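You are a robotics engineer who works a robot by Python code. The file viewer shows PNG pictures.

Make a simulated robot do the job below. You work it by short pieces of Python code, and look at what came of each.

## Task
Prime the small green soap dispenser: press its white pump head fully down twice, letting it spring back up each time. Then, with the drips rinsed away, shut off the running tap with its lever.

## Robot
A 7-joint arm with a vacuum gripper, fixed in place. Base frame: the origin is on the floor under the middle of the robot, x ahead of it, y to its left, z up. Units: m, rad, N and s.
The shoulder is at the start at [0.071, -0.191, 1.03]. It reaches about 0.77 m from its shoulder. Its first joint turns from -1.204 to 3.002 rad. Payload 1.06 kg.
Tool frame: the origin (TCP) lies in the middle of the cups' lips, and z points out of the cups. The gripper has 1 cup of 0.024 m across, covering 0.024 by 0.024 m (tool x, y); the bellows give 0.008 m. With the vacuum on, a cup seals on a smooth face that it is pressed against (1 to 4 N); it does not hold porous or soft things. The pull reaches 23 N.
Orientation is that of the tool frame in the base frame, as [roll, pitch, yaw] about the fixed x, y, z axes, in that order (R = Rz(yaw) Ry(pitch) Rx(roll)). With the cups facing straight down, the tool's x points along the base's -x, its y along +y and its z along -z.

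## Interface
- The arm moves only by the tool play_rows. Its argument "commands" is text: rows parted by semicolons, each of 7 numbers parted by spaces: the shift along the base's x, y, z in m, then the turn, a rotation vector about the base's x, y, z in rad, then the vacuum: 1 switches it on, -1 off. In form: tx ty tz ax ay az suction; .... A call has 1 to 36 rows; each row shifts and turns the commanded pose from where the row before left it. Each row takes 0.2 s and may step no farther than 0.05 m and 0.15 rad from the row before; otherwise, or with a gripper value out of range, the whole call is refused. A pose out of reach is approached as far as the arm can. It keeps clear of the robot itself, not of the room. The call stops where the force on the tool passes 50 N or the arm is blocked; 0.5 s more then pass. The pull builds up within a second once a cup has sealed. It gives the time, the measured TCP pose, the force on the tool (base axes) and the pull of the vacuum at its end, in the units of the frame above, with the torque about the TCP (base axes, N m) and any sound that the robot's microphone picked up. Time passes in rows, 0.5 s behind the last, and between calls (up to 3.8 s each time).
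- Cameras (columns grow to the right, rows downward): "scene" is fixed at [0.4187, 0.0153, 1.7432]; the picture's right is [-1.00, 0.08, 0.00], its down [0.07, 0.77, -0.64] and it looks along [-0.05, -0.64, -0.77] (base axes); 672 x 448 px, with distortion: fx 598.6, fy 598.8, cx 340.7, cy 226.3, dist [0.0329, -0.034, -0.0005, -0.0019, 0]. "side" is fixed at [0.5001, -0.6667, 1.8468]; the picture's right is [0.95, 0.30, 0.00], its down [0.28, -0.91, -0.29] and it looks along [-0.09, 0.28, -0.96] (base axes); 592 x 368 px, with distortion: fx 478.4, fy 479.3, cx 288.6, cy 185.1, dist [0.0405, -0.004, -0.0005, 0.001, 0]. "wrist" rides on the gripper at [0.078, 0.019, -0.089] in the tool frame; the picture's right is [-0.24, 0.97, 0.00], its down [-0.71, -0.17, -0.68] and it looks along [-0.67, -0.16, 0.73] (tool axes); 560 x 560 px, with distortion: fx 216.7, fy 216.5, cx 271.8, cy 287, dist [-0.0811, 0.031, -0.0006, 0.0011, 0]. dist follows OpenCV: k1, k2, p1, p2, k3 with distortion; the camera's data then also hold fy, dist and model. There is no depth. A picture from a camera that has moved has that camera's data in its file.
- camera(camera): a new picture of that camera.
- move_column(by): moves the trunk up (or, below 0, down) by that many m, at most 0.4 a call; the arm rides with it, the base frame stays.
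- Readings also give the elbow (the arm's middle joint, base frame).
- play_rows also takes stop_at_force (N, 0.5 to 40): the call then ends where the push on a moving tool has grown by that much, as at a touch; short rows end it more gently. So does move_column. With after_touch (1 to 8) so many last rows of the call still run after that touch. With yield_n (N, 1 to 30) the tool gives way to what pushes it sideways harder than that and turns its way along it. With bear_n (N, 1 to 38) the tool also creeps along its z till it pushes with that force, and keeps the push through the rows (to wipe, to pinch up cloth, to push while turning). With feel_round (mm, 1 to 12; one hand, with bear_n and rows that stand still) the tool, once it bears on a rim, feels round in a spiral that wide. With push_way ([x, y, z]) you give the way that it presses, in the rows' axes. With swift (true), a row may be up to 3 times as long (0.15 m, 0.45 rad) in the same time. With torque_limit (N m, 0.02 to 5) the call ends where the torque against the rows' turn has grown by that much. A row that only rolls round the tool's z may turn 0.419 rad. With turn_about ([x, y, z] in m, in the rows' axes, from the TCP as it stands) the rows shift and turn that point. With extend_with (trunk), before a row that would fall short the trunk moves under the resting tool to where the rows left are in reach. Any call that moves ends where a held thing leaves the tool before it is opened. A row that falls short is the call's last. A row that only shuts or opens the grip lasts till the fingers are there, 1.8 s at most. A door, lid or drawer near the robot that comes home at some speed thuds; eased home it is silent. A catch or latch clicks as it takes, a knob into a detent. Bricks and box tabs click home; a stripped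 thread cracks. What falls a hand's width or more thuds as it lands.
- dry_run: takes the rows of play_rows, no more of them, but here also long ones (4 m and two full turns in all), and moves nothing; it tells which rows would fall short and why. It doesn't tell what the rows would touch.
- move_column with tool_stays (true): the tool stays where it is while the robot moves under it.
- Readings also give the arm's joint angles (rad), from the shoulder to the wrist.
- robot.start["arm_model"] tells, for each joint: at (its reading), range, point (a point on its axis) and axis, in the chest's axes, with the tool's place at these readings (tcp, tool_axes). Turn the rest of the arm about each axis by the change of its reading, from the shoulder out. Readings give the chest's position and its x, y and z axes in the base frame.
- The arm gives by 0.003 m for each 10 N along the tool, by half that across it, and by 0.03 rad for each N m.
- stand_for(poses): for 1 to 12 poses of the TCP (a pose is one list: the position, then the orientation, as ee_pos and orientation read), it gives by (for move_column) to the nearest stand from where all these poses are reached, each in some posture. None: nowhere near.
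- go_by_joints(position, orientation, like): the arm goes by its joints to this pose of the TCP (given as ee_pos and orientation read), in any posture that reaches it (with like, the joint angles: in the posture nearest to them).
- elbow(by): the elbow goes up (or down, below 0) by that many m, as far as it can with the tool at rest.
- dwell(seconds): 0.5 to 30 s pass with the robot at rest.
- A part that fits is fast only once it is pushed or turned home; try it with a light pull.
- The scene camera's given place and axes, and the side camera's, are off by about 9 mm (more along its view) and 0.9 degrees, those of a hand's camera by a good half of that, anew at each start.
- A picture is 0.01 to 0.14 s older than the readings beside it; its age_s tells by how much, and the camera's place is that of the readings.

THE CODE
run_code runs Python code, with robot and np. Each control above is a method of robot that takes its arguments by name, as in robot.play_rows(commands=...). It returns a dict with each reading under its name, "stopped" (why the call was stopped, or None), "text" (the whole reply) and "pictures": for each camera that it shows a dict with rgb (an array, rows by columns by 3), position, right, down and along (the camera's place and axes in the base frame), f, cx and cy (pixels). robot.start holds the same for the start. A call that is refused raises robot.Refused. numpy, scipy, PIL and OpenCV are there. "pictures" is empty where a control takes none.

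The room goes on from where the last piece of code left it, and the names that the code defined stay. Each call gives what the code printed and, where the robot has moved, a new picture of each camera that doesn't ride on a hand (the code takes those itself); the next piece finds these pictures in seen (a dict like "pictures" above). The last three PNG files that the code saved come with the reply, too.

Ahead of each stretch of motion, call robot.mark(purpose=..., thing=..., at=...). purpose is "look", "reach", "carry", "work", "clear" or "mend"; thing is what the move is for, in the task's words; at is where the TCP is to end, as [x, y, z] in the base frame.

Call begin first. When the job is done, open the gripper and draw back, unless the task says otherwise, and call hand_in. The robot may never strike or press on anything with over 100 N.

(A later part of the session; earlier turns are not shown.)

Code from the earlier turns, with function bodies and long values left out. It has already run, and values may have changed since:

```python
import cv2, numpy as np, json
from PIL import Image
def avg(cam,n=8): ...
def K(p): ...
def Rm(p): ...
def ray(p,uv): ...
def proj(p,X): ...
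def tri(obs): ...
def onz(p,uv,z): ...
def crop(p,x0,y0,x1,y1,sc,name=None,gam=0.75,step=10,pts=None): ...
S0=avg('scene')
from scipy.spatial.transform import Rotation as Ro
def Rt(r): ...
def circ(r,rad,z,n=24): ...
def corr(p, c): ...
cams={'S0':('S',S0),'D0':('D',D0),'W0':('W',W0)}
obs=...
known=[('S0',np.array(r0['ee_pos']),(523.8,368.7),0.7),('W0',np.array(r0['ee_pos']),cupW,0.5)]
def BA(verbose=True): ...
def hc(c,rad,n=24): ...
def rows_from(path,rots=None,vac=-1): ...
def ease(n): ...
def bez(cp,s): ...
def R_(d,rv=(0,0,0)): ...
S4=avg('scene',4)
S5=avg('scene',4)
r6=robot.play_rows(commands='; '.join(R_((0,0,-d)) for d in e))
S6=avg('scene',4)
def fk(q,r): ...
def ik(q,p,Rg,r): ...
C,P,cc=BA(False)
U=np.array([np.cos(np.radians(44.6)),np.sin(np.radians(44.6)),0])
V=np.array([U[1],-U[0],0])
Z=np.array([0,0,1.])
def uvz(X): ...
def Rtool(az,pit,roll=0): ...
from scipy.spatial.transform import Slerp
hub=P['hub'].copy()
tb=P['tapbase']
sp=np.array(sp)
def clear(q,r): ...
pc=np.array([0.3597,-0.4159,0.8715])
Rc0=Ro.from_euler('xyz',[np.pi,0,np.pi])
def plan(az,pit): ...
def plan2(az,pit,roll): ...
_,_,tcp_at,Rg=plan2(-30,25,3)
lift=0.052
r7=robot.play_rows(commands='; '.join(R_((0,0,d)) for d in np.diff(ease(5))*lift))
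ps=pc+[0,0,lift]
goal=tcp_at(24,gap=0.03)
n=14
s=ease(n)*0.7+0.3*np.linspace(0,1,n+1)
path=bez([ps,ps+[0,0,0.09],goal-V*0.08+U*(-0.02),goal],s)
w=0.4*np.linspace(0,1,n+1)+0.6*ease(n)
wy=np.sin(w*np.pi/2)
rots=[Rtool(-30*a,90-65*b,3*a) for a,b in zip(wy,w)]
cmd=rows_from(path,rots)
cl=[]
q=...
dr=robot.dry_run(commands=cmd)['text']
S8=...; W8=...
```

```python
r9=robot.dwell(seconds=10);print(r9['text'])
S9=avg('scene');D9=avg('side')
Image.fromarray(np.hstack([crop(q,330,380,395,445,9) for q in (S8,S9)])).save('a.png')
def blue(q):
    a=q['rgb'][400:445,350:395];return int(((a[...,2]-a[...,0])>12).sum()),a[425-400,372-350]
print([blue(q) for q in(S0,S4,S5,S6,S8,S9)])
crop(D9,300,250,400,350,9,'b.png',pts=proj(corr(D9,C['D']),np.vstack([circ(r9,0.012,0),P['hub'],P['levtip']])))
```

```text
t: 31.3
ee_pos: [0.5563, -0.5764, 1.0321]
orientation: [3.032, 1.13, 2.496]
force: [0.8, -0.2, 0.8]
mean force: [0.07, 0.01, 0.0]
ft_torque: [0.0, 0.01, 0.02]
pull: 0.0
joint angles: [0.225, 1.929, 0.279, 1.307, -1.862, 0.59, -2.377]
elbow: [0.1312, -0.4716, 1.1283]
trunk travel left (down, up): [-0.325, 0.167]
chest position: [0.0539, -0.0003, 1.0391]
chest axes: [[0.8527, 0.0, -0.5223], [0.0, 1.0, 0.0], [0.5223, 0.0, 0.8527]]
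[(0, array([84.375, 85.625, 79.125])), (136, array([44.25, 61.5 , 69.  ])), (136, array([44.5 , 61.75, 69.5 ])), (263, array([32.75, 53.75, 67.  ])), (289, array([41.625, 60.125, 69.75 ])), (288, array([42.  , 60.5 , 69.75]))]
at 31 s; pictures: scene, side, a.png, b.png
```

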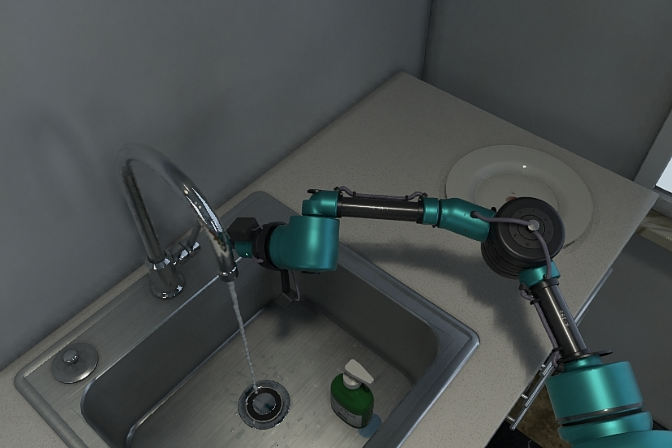

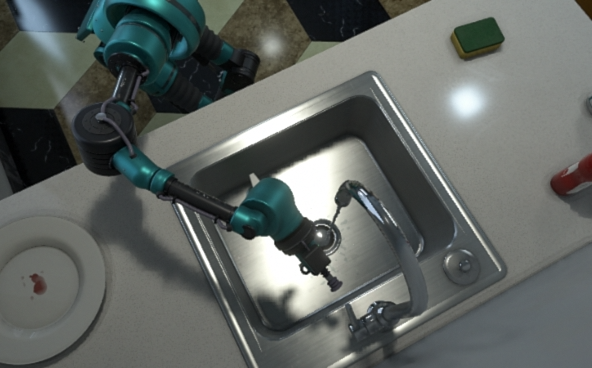

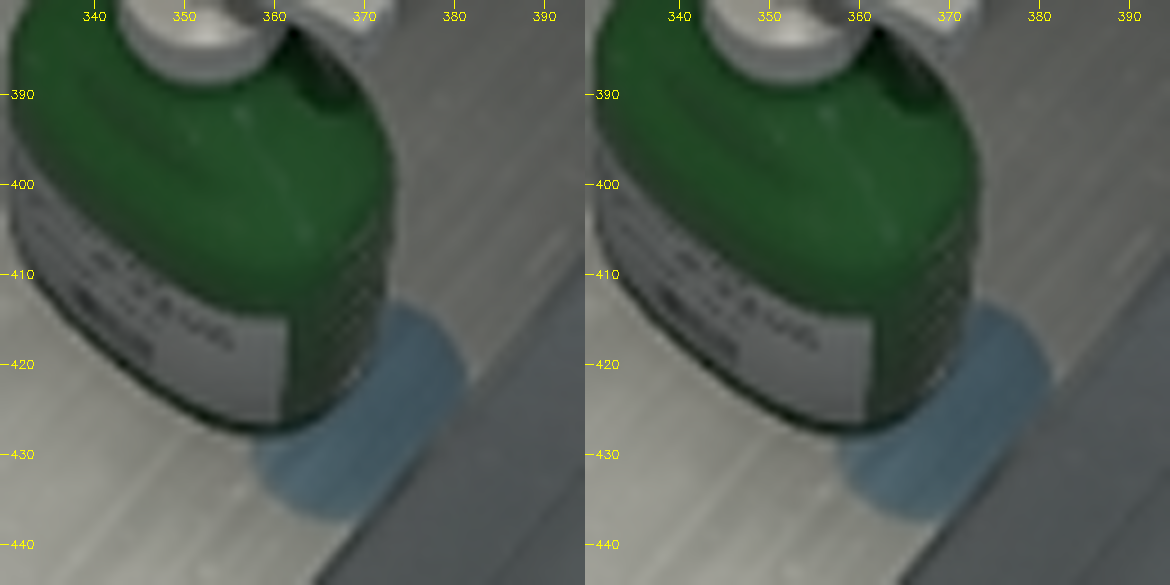

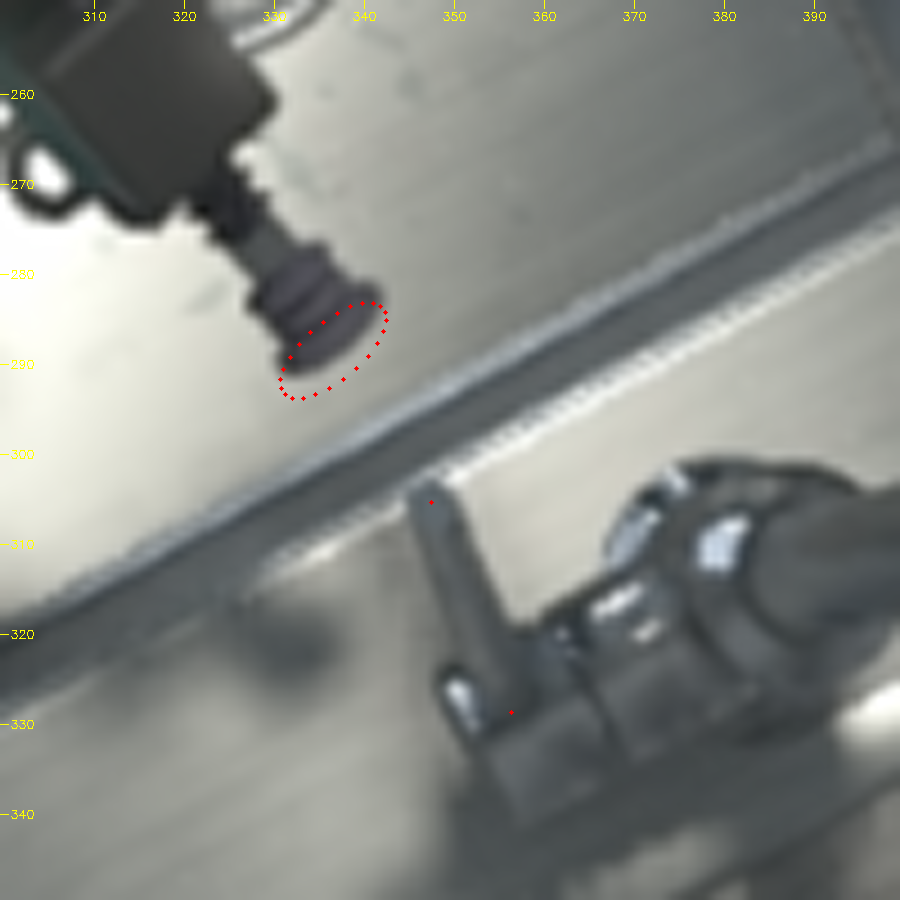

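```python
cams['W8']=('W',W8)
obs['hub']['W8']=(244,179.5,1.5);obs['levroot']['W8']=(247.5,197,1.5)
obs['tapbase']['W8']=(298,103,3)
known.append(('D0',np.array([0.556,-0.576,1.032]),(336.1,286.0),0.6))
C,P,cc=BA()
for k in('hub','levroot','levtip','outlet'):print(k,P[k],uvz(P[k]))
print('tcp',uvz(np.array(r9['ee_pos'])))
d=P['levtip']-P['hub'];L=np.linalg.norm(d);print(L,np.degrees(np.arctan2(-d@V,d[2])))
rod=[P['hub']+d*t for t in np.linspace(0,1,11)]
crop(W8,210,150,330,310,7,'a.png',pts=proj(cc['W8'],rod))
print(onz(cc['S0'],(370,424),0.742),P['drain'])
```

```text
cost 21.89495603884952 {'S': array([ 0.0022, -0.0098, -0.0038,  0.0064,  0.0007,  0.0026]), 'D': array([-0.0006,  0.0049, -0.001 ,  0.0027,  0.0034,  0.0047]), 'W': array([ 0.0017, -0.0008,  0.0011, -0.0042, -0.0022, -0.006 ])}
backA [ 0.3609 -0.4309  0.9057] [0.0008 0.0006 0.0012] {'S0': [-0.1, 0.2], 'D0': [0.2, -0.4], 'W0': [0.0, 0.1], 'W1': [-1.1, -0.1]}
backB [ 0.3757 -0.4163  0.9065] [0.0008 0.0006 0.0012] {'S0': [-0.2, 0.6], 'D0': [0.1, -0.1], 'W0': [-0.4, -0.1], 'W1': [-0.7, -0.1]}
tipA [ 0.3316 -0.3931  0.9057] [0.0007 0.0005 0.0013] {'S0': [-0.1, -0.2], 'D0': [0.2, -0.1], 'W0': [-0.3, -0.2], 'W1': [0.3, -0.1]}
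tipB [ 0.3383 -0.3864  0.9053] [0.0007 0.0005 0.0012] {'S0': [0.4, -0.0], 'D0': [-0.2, 0.2], 'W0': [0.2, 0.1], 'W1': [0.1, 0.4]}
drain [ 0.5141 -0.442   0.7389] [0.0018 0.0017 0.004 ] {'S0': [-0.4, -0.3], 'D0': [-0.3, -0.1], 'W0': [0.5, -0.4]}
levtip [ 0.5794 -0.6008  1.0581] [0.0013 0.0012 0.0009] {'S0': [1.5, -1.5], 'D0': [0.3, 0.4], 'W0': [0.5, 0.3], 'W1': [1.0, -0.0]}
levroot [ 0.6098 -0.6235  0.9775] [0.0014 0.0013 0.0011] {'S0': [0.3, 0.1], 'D0': [0.2, -0.1], 'W0': [-0.0, 1.3], 'W1': [-0.1, 0.8], 'W8': [-0.5, -1.1]}
tapbase [ 0.6591 -0.589   0.9173] [0.0017 0.0015 0.0021] {'S0': [-0.3, 0.9], 'D0': [-0.4, 0.1], 'W0': [-0.5, 0.5], 'W8': [-1.3, 1.1]}
cornerFL [ 0.1574 -0.4416  0.9098] [0.0015 0.0018 0.0024] {'S0': [0.2, -2.2], 'D0': [0.9, 0.4], 'W0': [1.6, -1.3]}
cornerFR [ 0.5223 -0.0847  0.9096] [0.0032 0.0029 0.0024] {'D0': [-0.3, -0.1], 'W0': [0.1, 0.6]}
cornerBL [ 0.5048 -0.8011  0.91  ] [0.0026 0.0042 0.0023] {'S0': [0.1, -0.6], 'W0': [-0.9, 0.1], 'W1': [1.4, -1.7]}
cornerBR [ 0.8702 -0.4382  0.9094] [0.0026 0.0023 0.0024] {'S0': [0.0, -1.5], 'D0': [0.7, -1.7]}
knob [ 0.7823 -0.4561  0.9393] [0.0021 0.0018 0.0037] {'S0': [-0.2, -0.0], 'D0': [-0.3, -0.0]}
outlet [ 0.5222 -0.452   1.1133] [0.0017 0.002  0.0036] {'S0': [-0.5, 0.1], 'D0': [-0.7, -0.1]}
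hub [ 0.614  -0.6261  0.9639] [0.0018 0.0017 0.0012] {'S0': [-1.8, 0.7], 'D0': [-0.9, -0.8], 'W1': [-0.6, 0.1], 'W0': [-0.2, 0.5], 'W8': [-0.4, -0.1]}
hub [ 0.614  -0.6261  0.9639] [-0.0581 -0.0053  0.9639]
levroot [ 0.6098 -0.6235  0.9775] [-0.0593 -0.01    0.9775]
levtip [ 0.5794 -0.6008  1.0581] [-0.065  -0.0475  1.0581]
outlet [ 0.5222 -0.452   1.1133] [-0.0012 -0.1936  1.1133]
tcp [-0.0643 -0.0811  1.0321]
0.10343728269885365 24.154083853339706
[ 0.3316 -0.3886  0.742 ] [ 0.5141 -0.442   0.7389]
at 31 s; pictures: a.png
```

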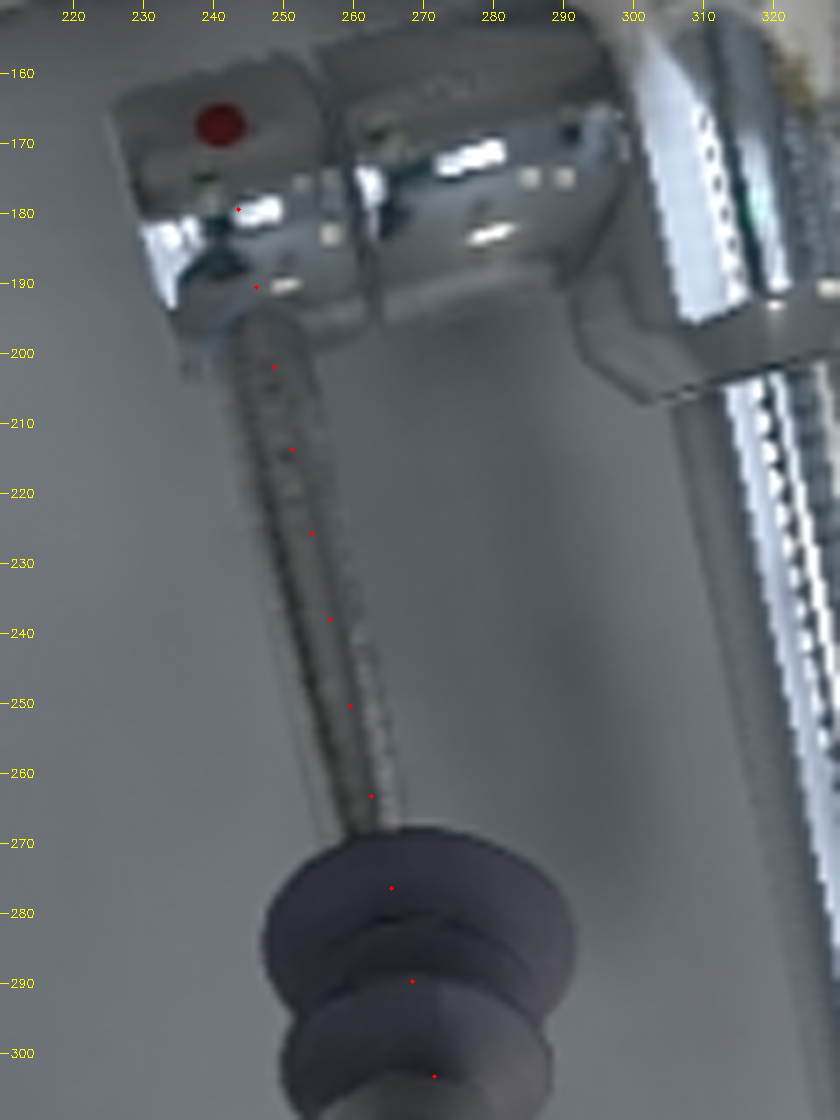

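```python
hub=P['hub'].copy();M0=Rtool(-30,25).as_matrix()
def tcp_at(th,r=0.087,gap=0):
    th=np.radians(th);d=Z*np.cos(th)-V*np.sin(th);n=-V*np.cos(th)-Z*np.sin(th)
    return hub+U*(-0.006)+r*d+0.005*n+0.012*M0[:,0]-gap*V
now=np.array([0.5562,-0.5762,1.032])
path=[now+(tcp_at(24)-now)*t for t in np.linspace(0,1,7)]+[tcp_at(th) for th in np.linspace(24,0,11)[1:]]+[tcp_at(0,gap=-g) for g in np.arange(1,11)*0.002]
print(np.array([uvz(p) for p in path])[[0,6,11,16,-1]])
cmd=rows_from(path)
dr=robot.dry_run(commands=cmd)['text'];print(dr)
robot.mark(purpose='work',thing='tap lever (push it shut)',at=tcp_at(0,gap=-0.008).tolist())
r10=robot.play_rows(commands=cmd,stop_at_force=9);print(r10['text'],uvz(np.array(r10['ee_pos'])))
S10=avg('scene',4);D10=avg('side',4);W10=avg('wrist',4)
crop(W10,170,110,400,340,4,'a.png',step=20)
crop(D10,310,270,410,360,9,'b.png')
crop(S10,130,190,310,430,4,'c.png',step=20)
```

```text
[[-0.0643 -0.0814  1.032 ]
 [-0.0655 -0.0501  1.0305]
 [-0.0655 -0.0332  1.0371]
 [-0.0655 -0.0152  1.04  ]
 [-0.0655  0.0048  1.04  ]]
every row is in reach
t: 36.9
ee_pos: [0.608, -0.6306, 1.0401]
orientation: [3.025, 1.139, 2.491]
force: [-5.4, 4.1, -0.4]
ft_torque: [-0.05, -0.04, 0.0]
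pull: 0.1
joint angles: [-0.302, 2.046, 0.583, 0.785, -1.246, 0.429, -2.957]
elbow: [0.2008, -0.4512, 1.1122]
joints allow a turn about the tool's z of: [6.283, 0.0]
trunk travel left (down, up): [-0.324, 0.169]
chest position: [0.0542, 0.0008, 1.0397]
chest axes: [[0.853, -0.0002, -0.5219], [0.0, 1.0, -0.0003], [0.5219, 0.0003, 0.853]]
stopped in row 25: the force on the tool changed by as much as was asked; the commanded pose now lies on the row's line, as far along as the tool got [-0.0656 -0.0063  1.0401]
at 39 s; pictures: scene, side, a.png, b.png, c.png
```

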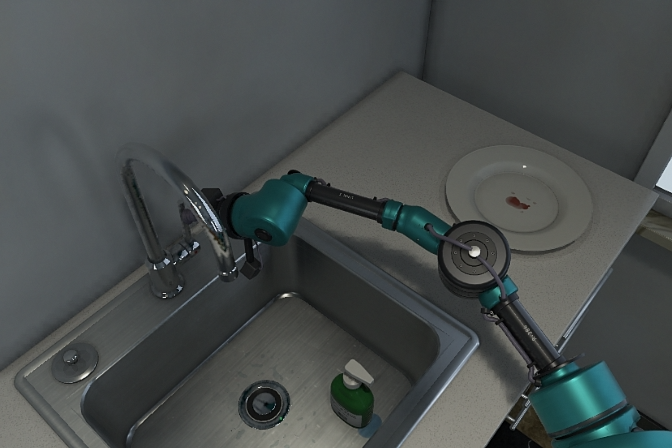

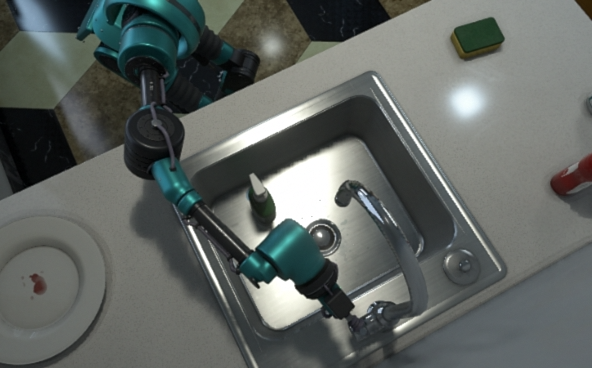

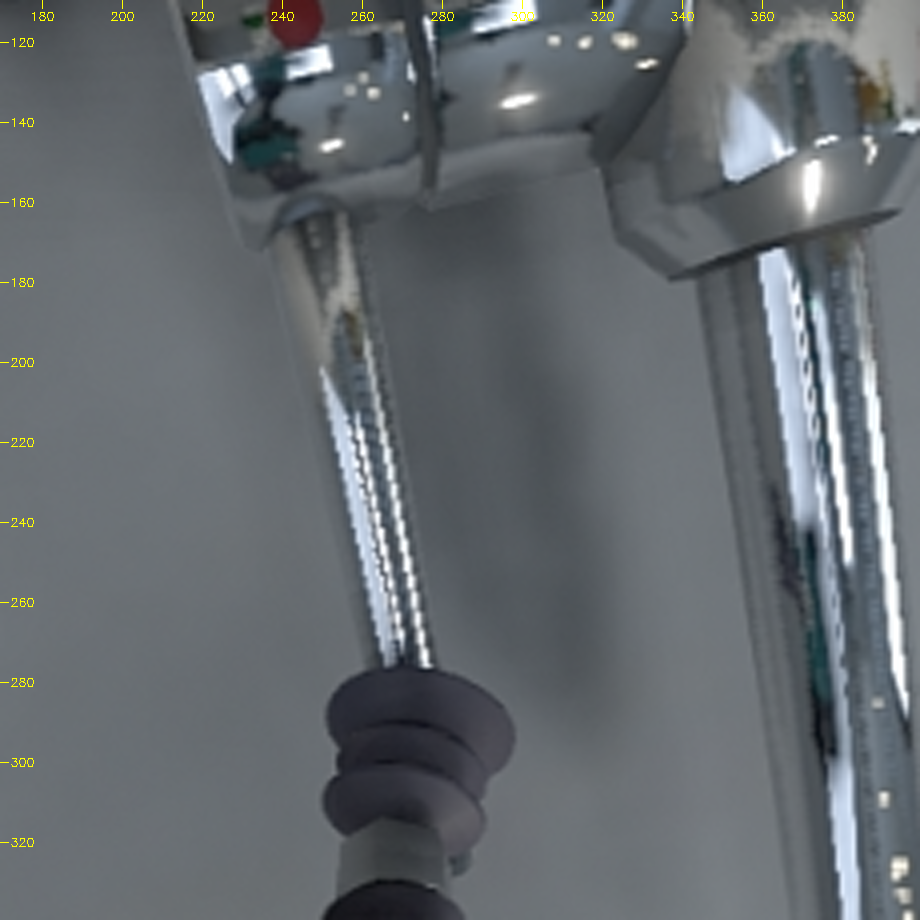

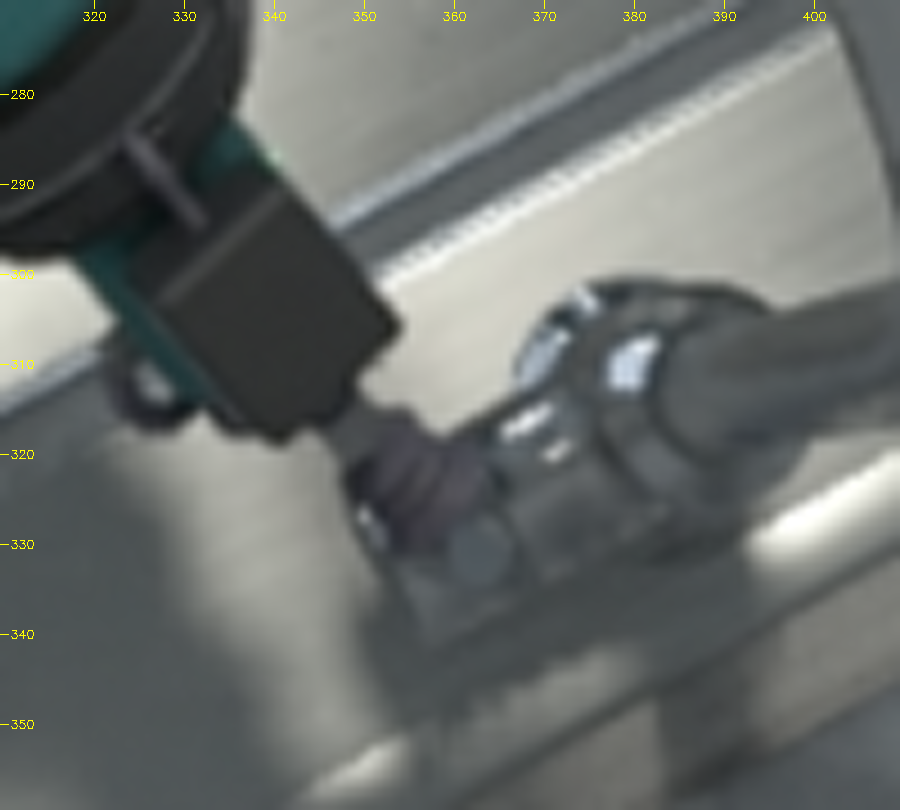

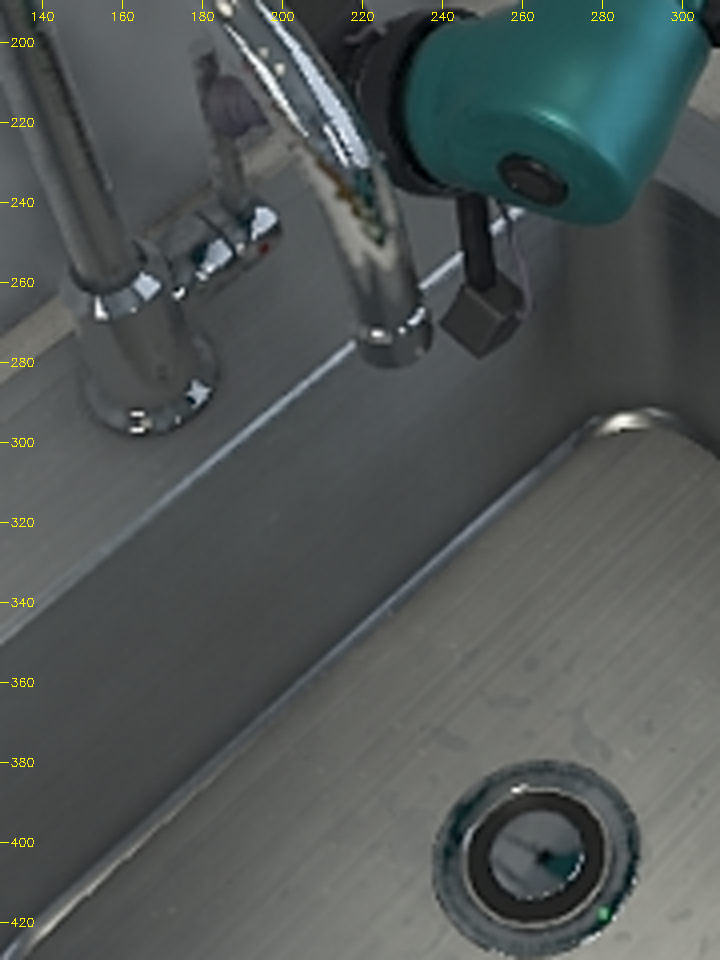

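```python
now=np.array(r10['ee_pos']);end=now-V*0.13-U*0.03+Z*0.015
path=bez([now,now-V*0.07,end],ease(8))
q=r10['joint angles'];cl=[]
for p in path:
    q=ik(q,p,Rg.as_matrix(),r10);cl.append(clear(q,r10)[0])
cmd=rows_from(path);dr=robot.dry_run(commands=cmd)['text'];print(dr,np.round(cl,3),q,fk(q,r10)[2][3])
if dr.startswith('every row') and min(cl)>0.025:
    robot.mark(purpose='clear',thing='tap lever',at=end.tolist())
    r11=robot.play_rows(commands=cmd);print(r11['text'])
    S11=avg('scene',6);D11=avg('side',6);W11=avg('wrist',4)
    crop(S11,110,170,400,448,4,'a.png',step=20)
    Image.fromarray(np.hstack([crop(q_,330,290,400,350,9) for q_ in (D10,D11)])).save('b.png')
    crop(W11,0,0,560,560,2,'c.png',step=40)
```

```text
every row is in reach [0.04  0.04  0.043 0.041 0.042 0.052 0.06  0.064 0.066] [ 0.9508  1.7898 -0.1736  1.5719 -1.9817  0.8191 -2.4173] [ 0.0736 -0.486   1.0963]
t: 40.6
ee_pos: [0.4969, -0.5613, 1.0551]
orientation: [3.023, 1.137, 2.487]
force: [1.0, -0.2, -0.1]
ft_torque: [-0.02, 0.04, 0.01]
pull: 0.1
joint angles: [0.93, 1.794, -0.162, 1.566, -1.981, 0.805, -2.41]
elbow: [0.0755, -0.488, 1.0981]
joints allow a turn about the tool's z of: [5.411, -0.698]
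trunk travel left (down, up): [-0.324, 0.169]
chest position: [0.0536, 0.0001, 1.0398]
chest axes: [[0.8525, 0.0, -0.5228], [0.0, 1.0, 0.0], [0.5228, 0.0, 0.8525]]
at 41 s; pictures: scene, side, a.png, b.png, c.png
```

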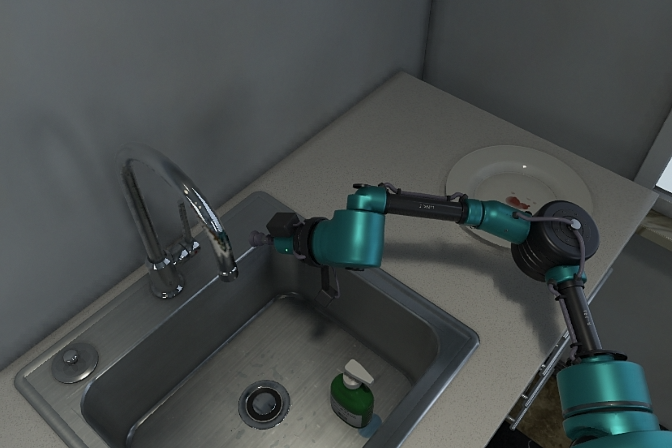

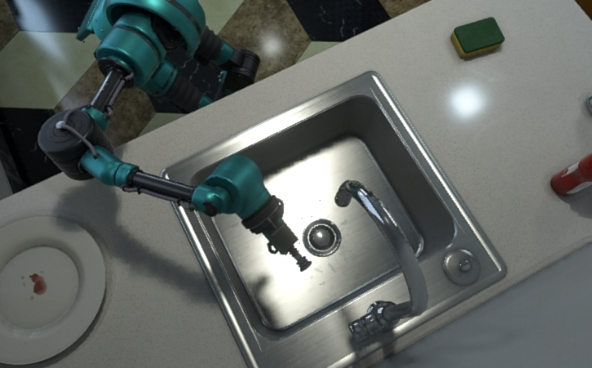

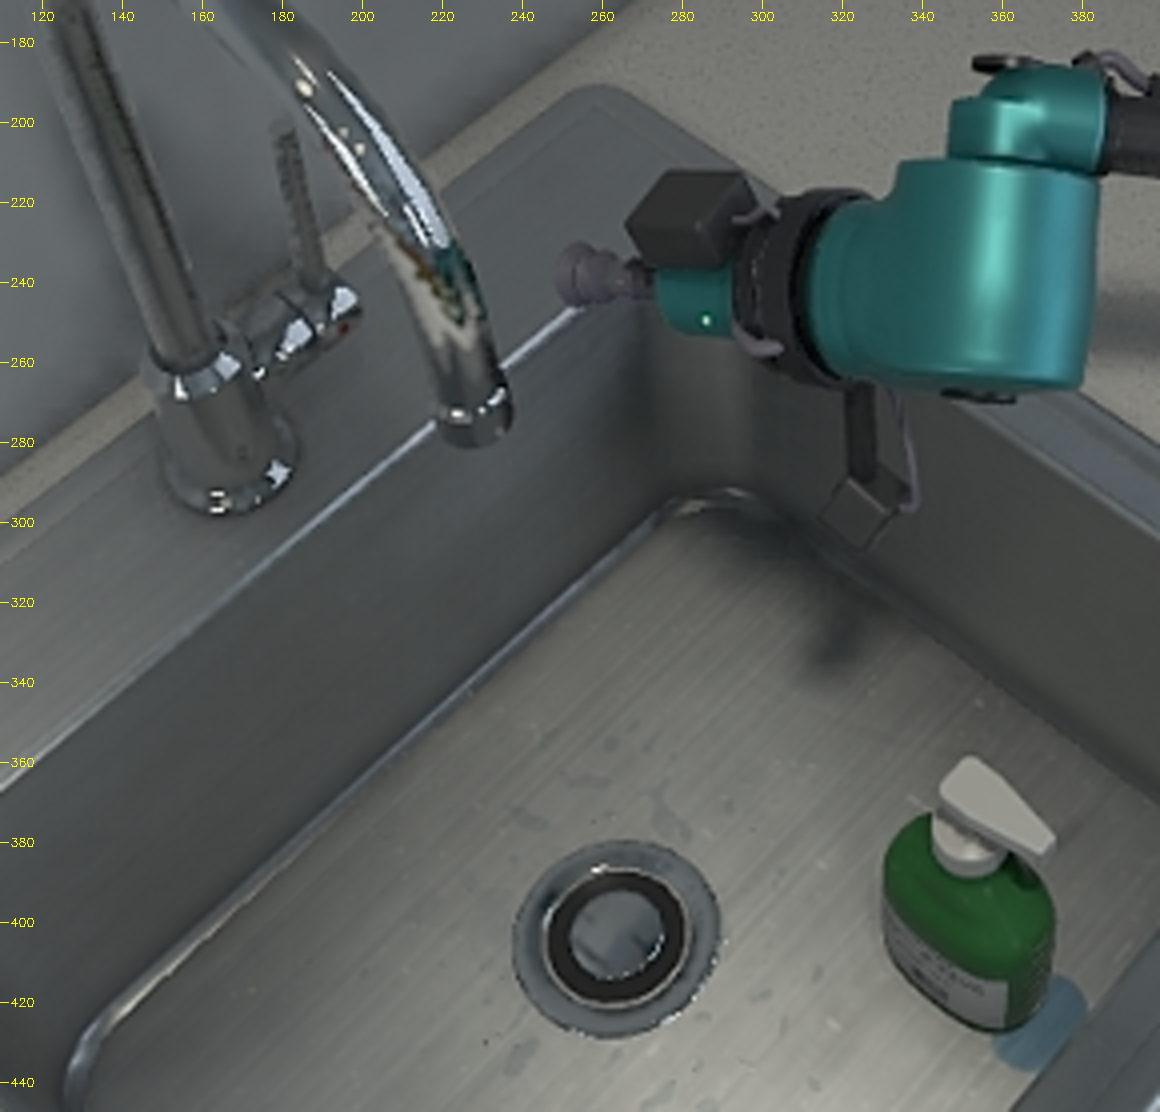

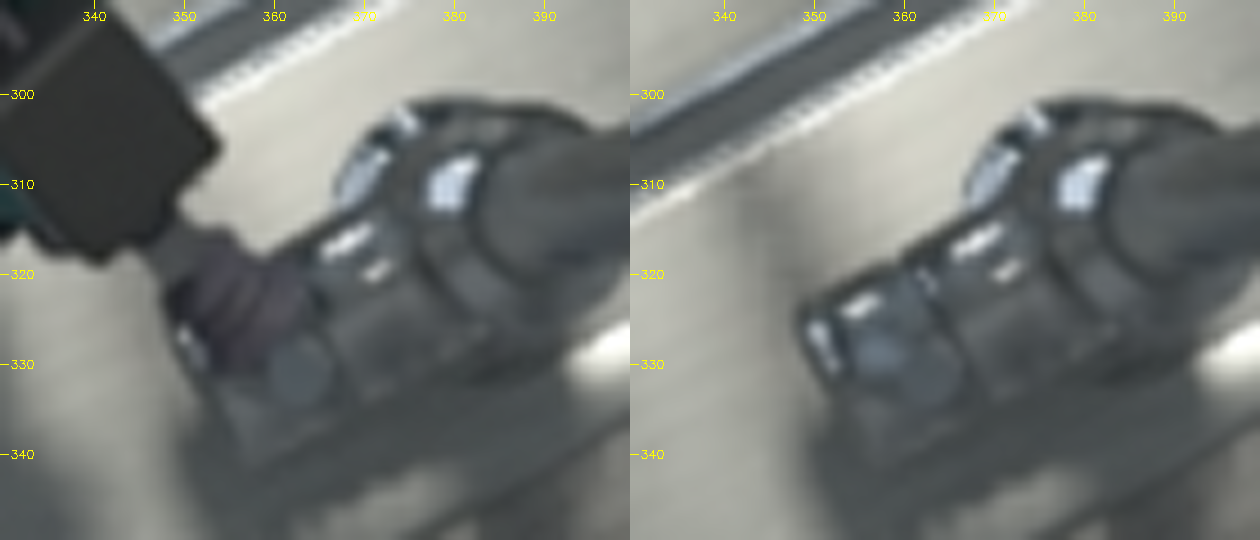

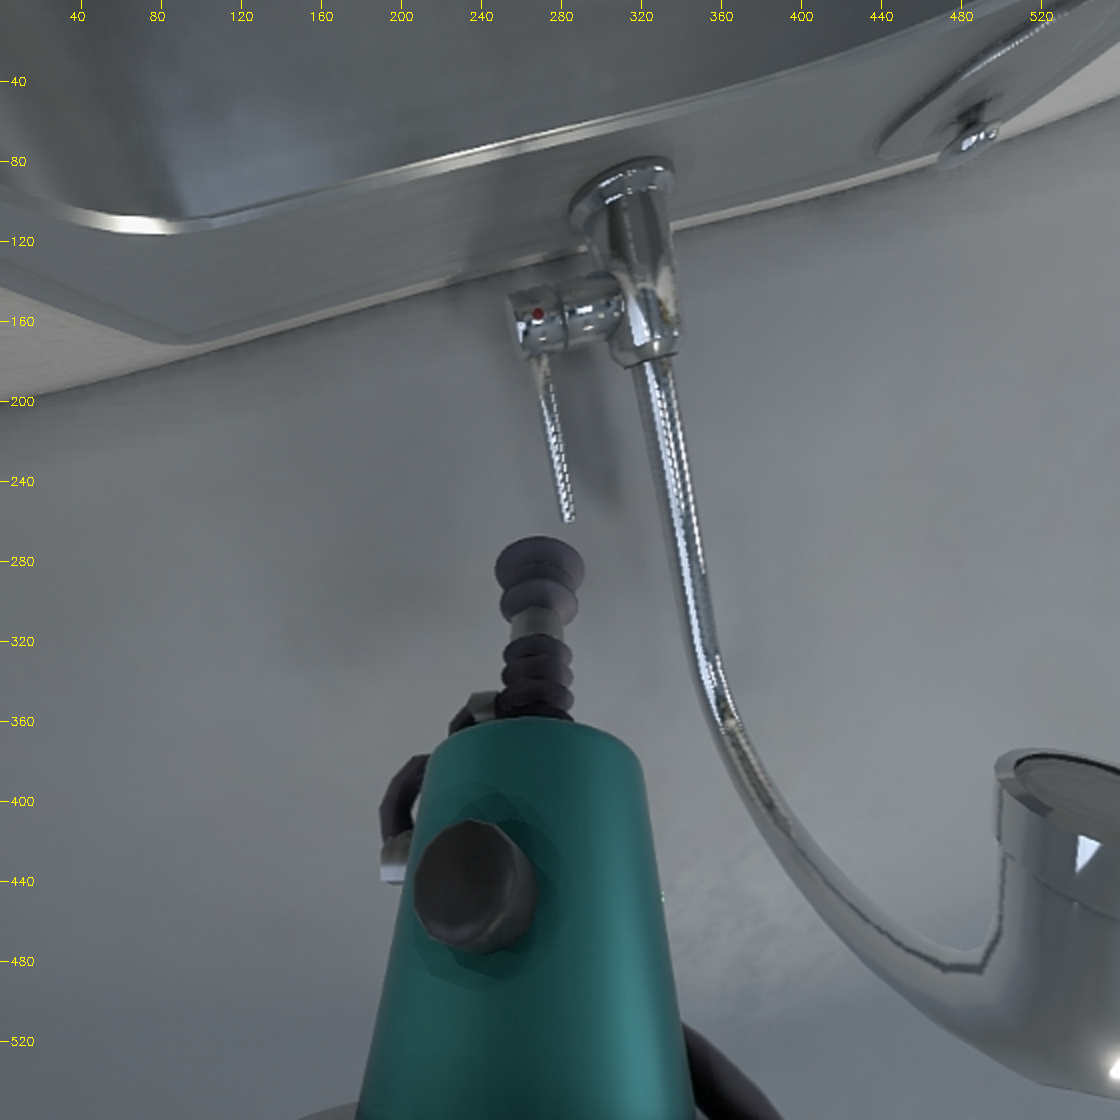

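Request:
hand_in()

```text
Handed in.
```

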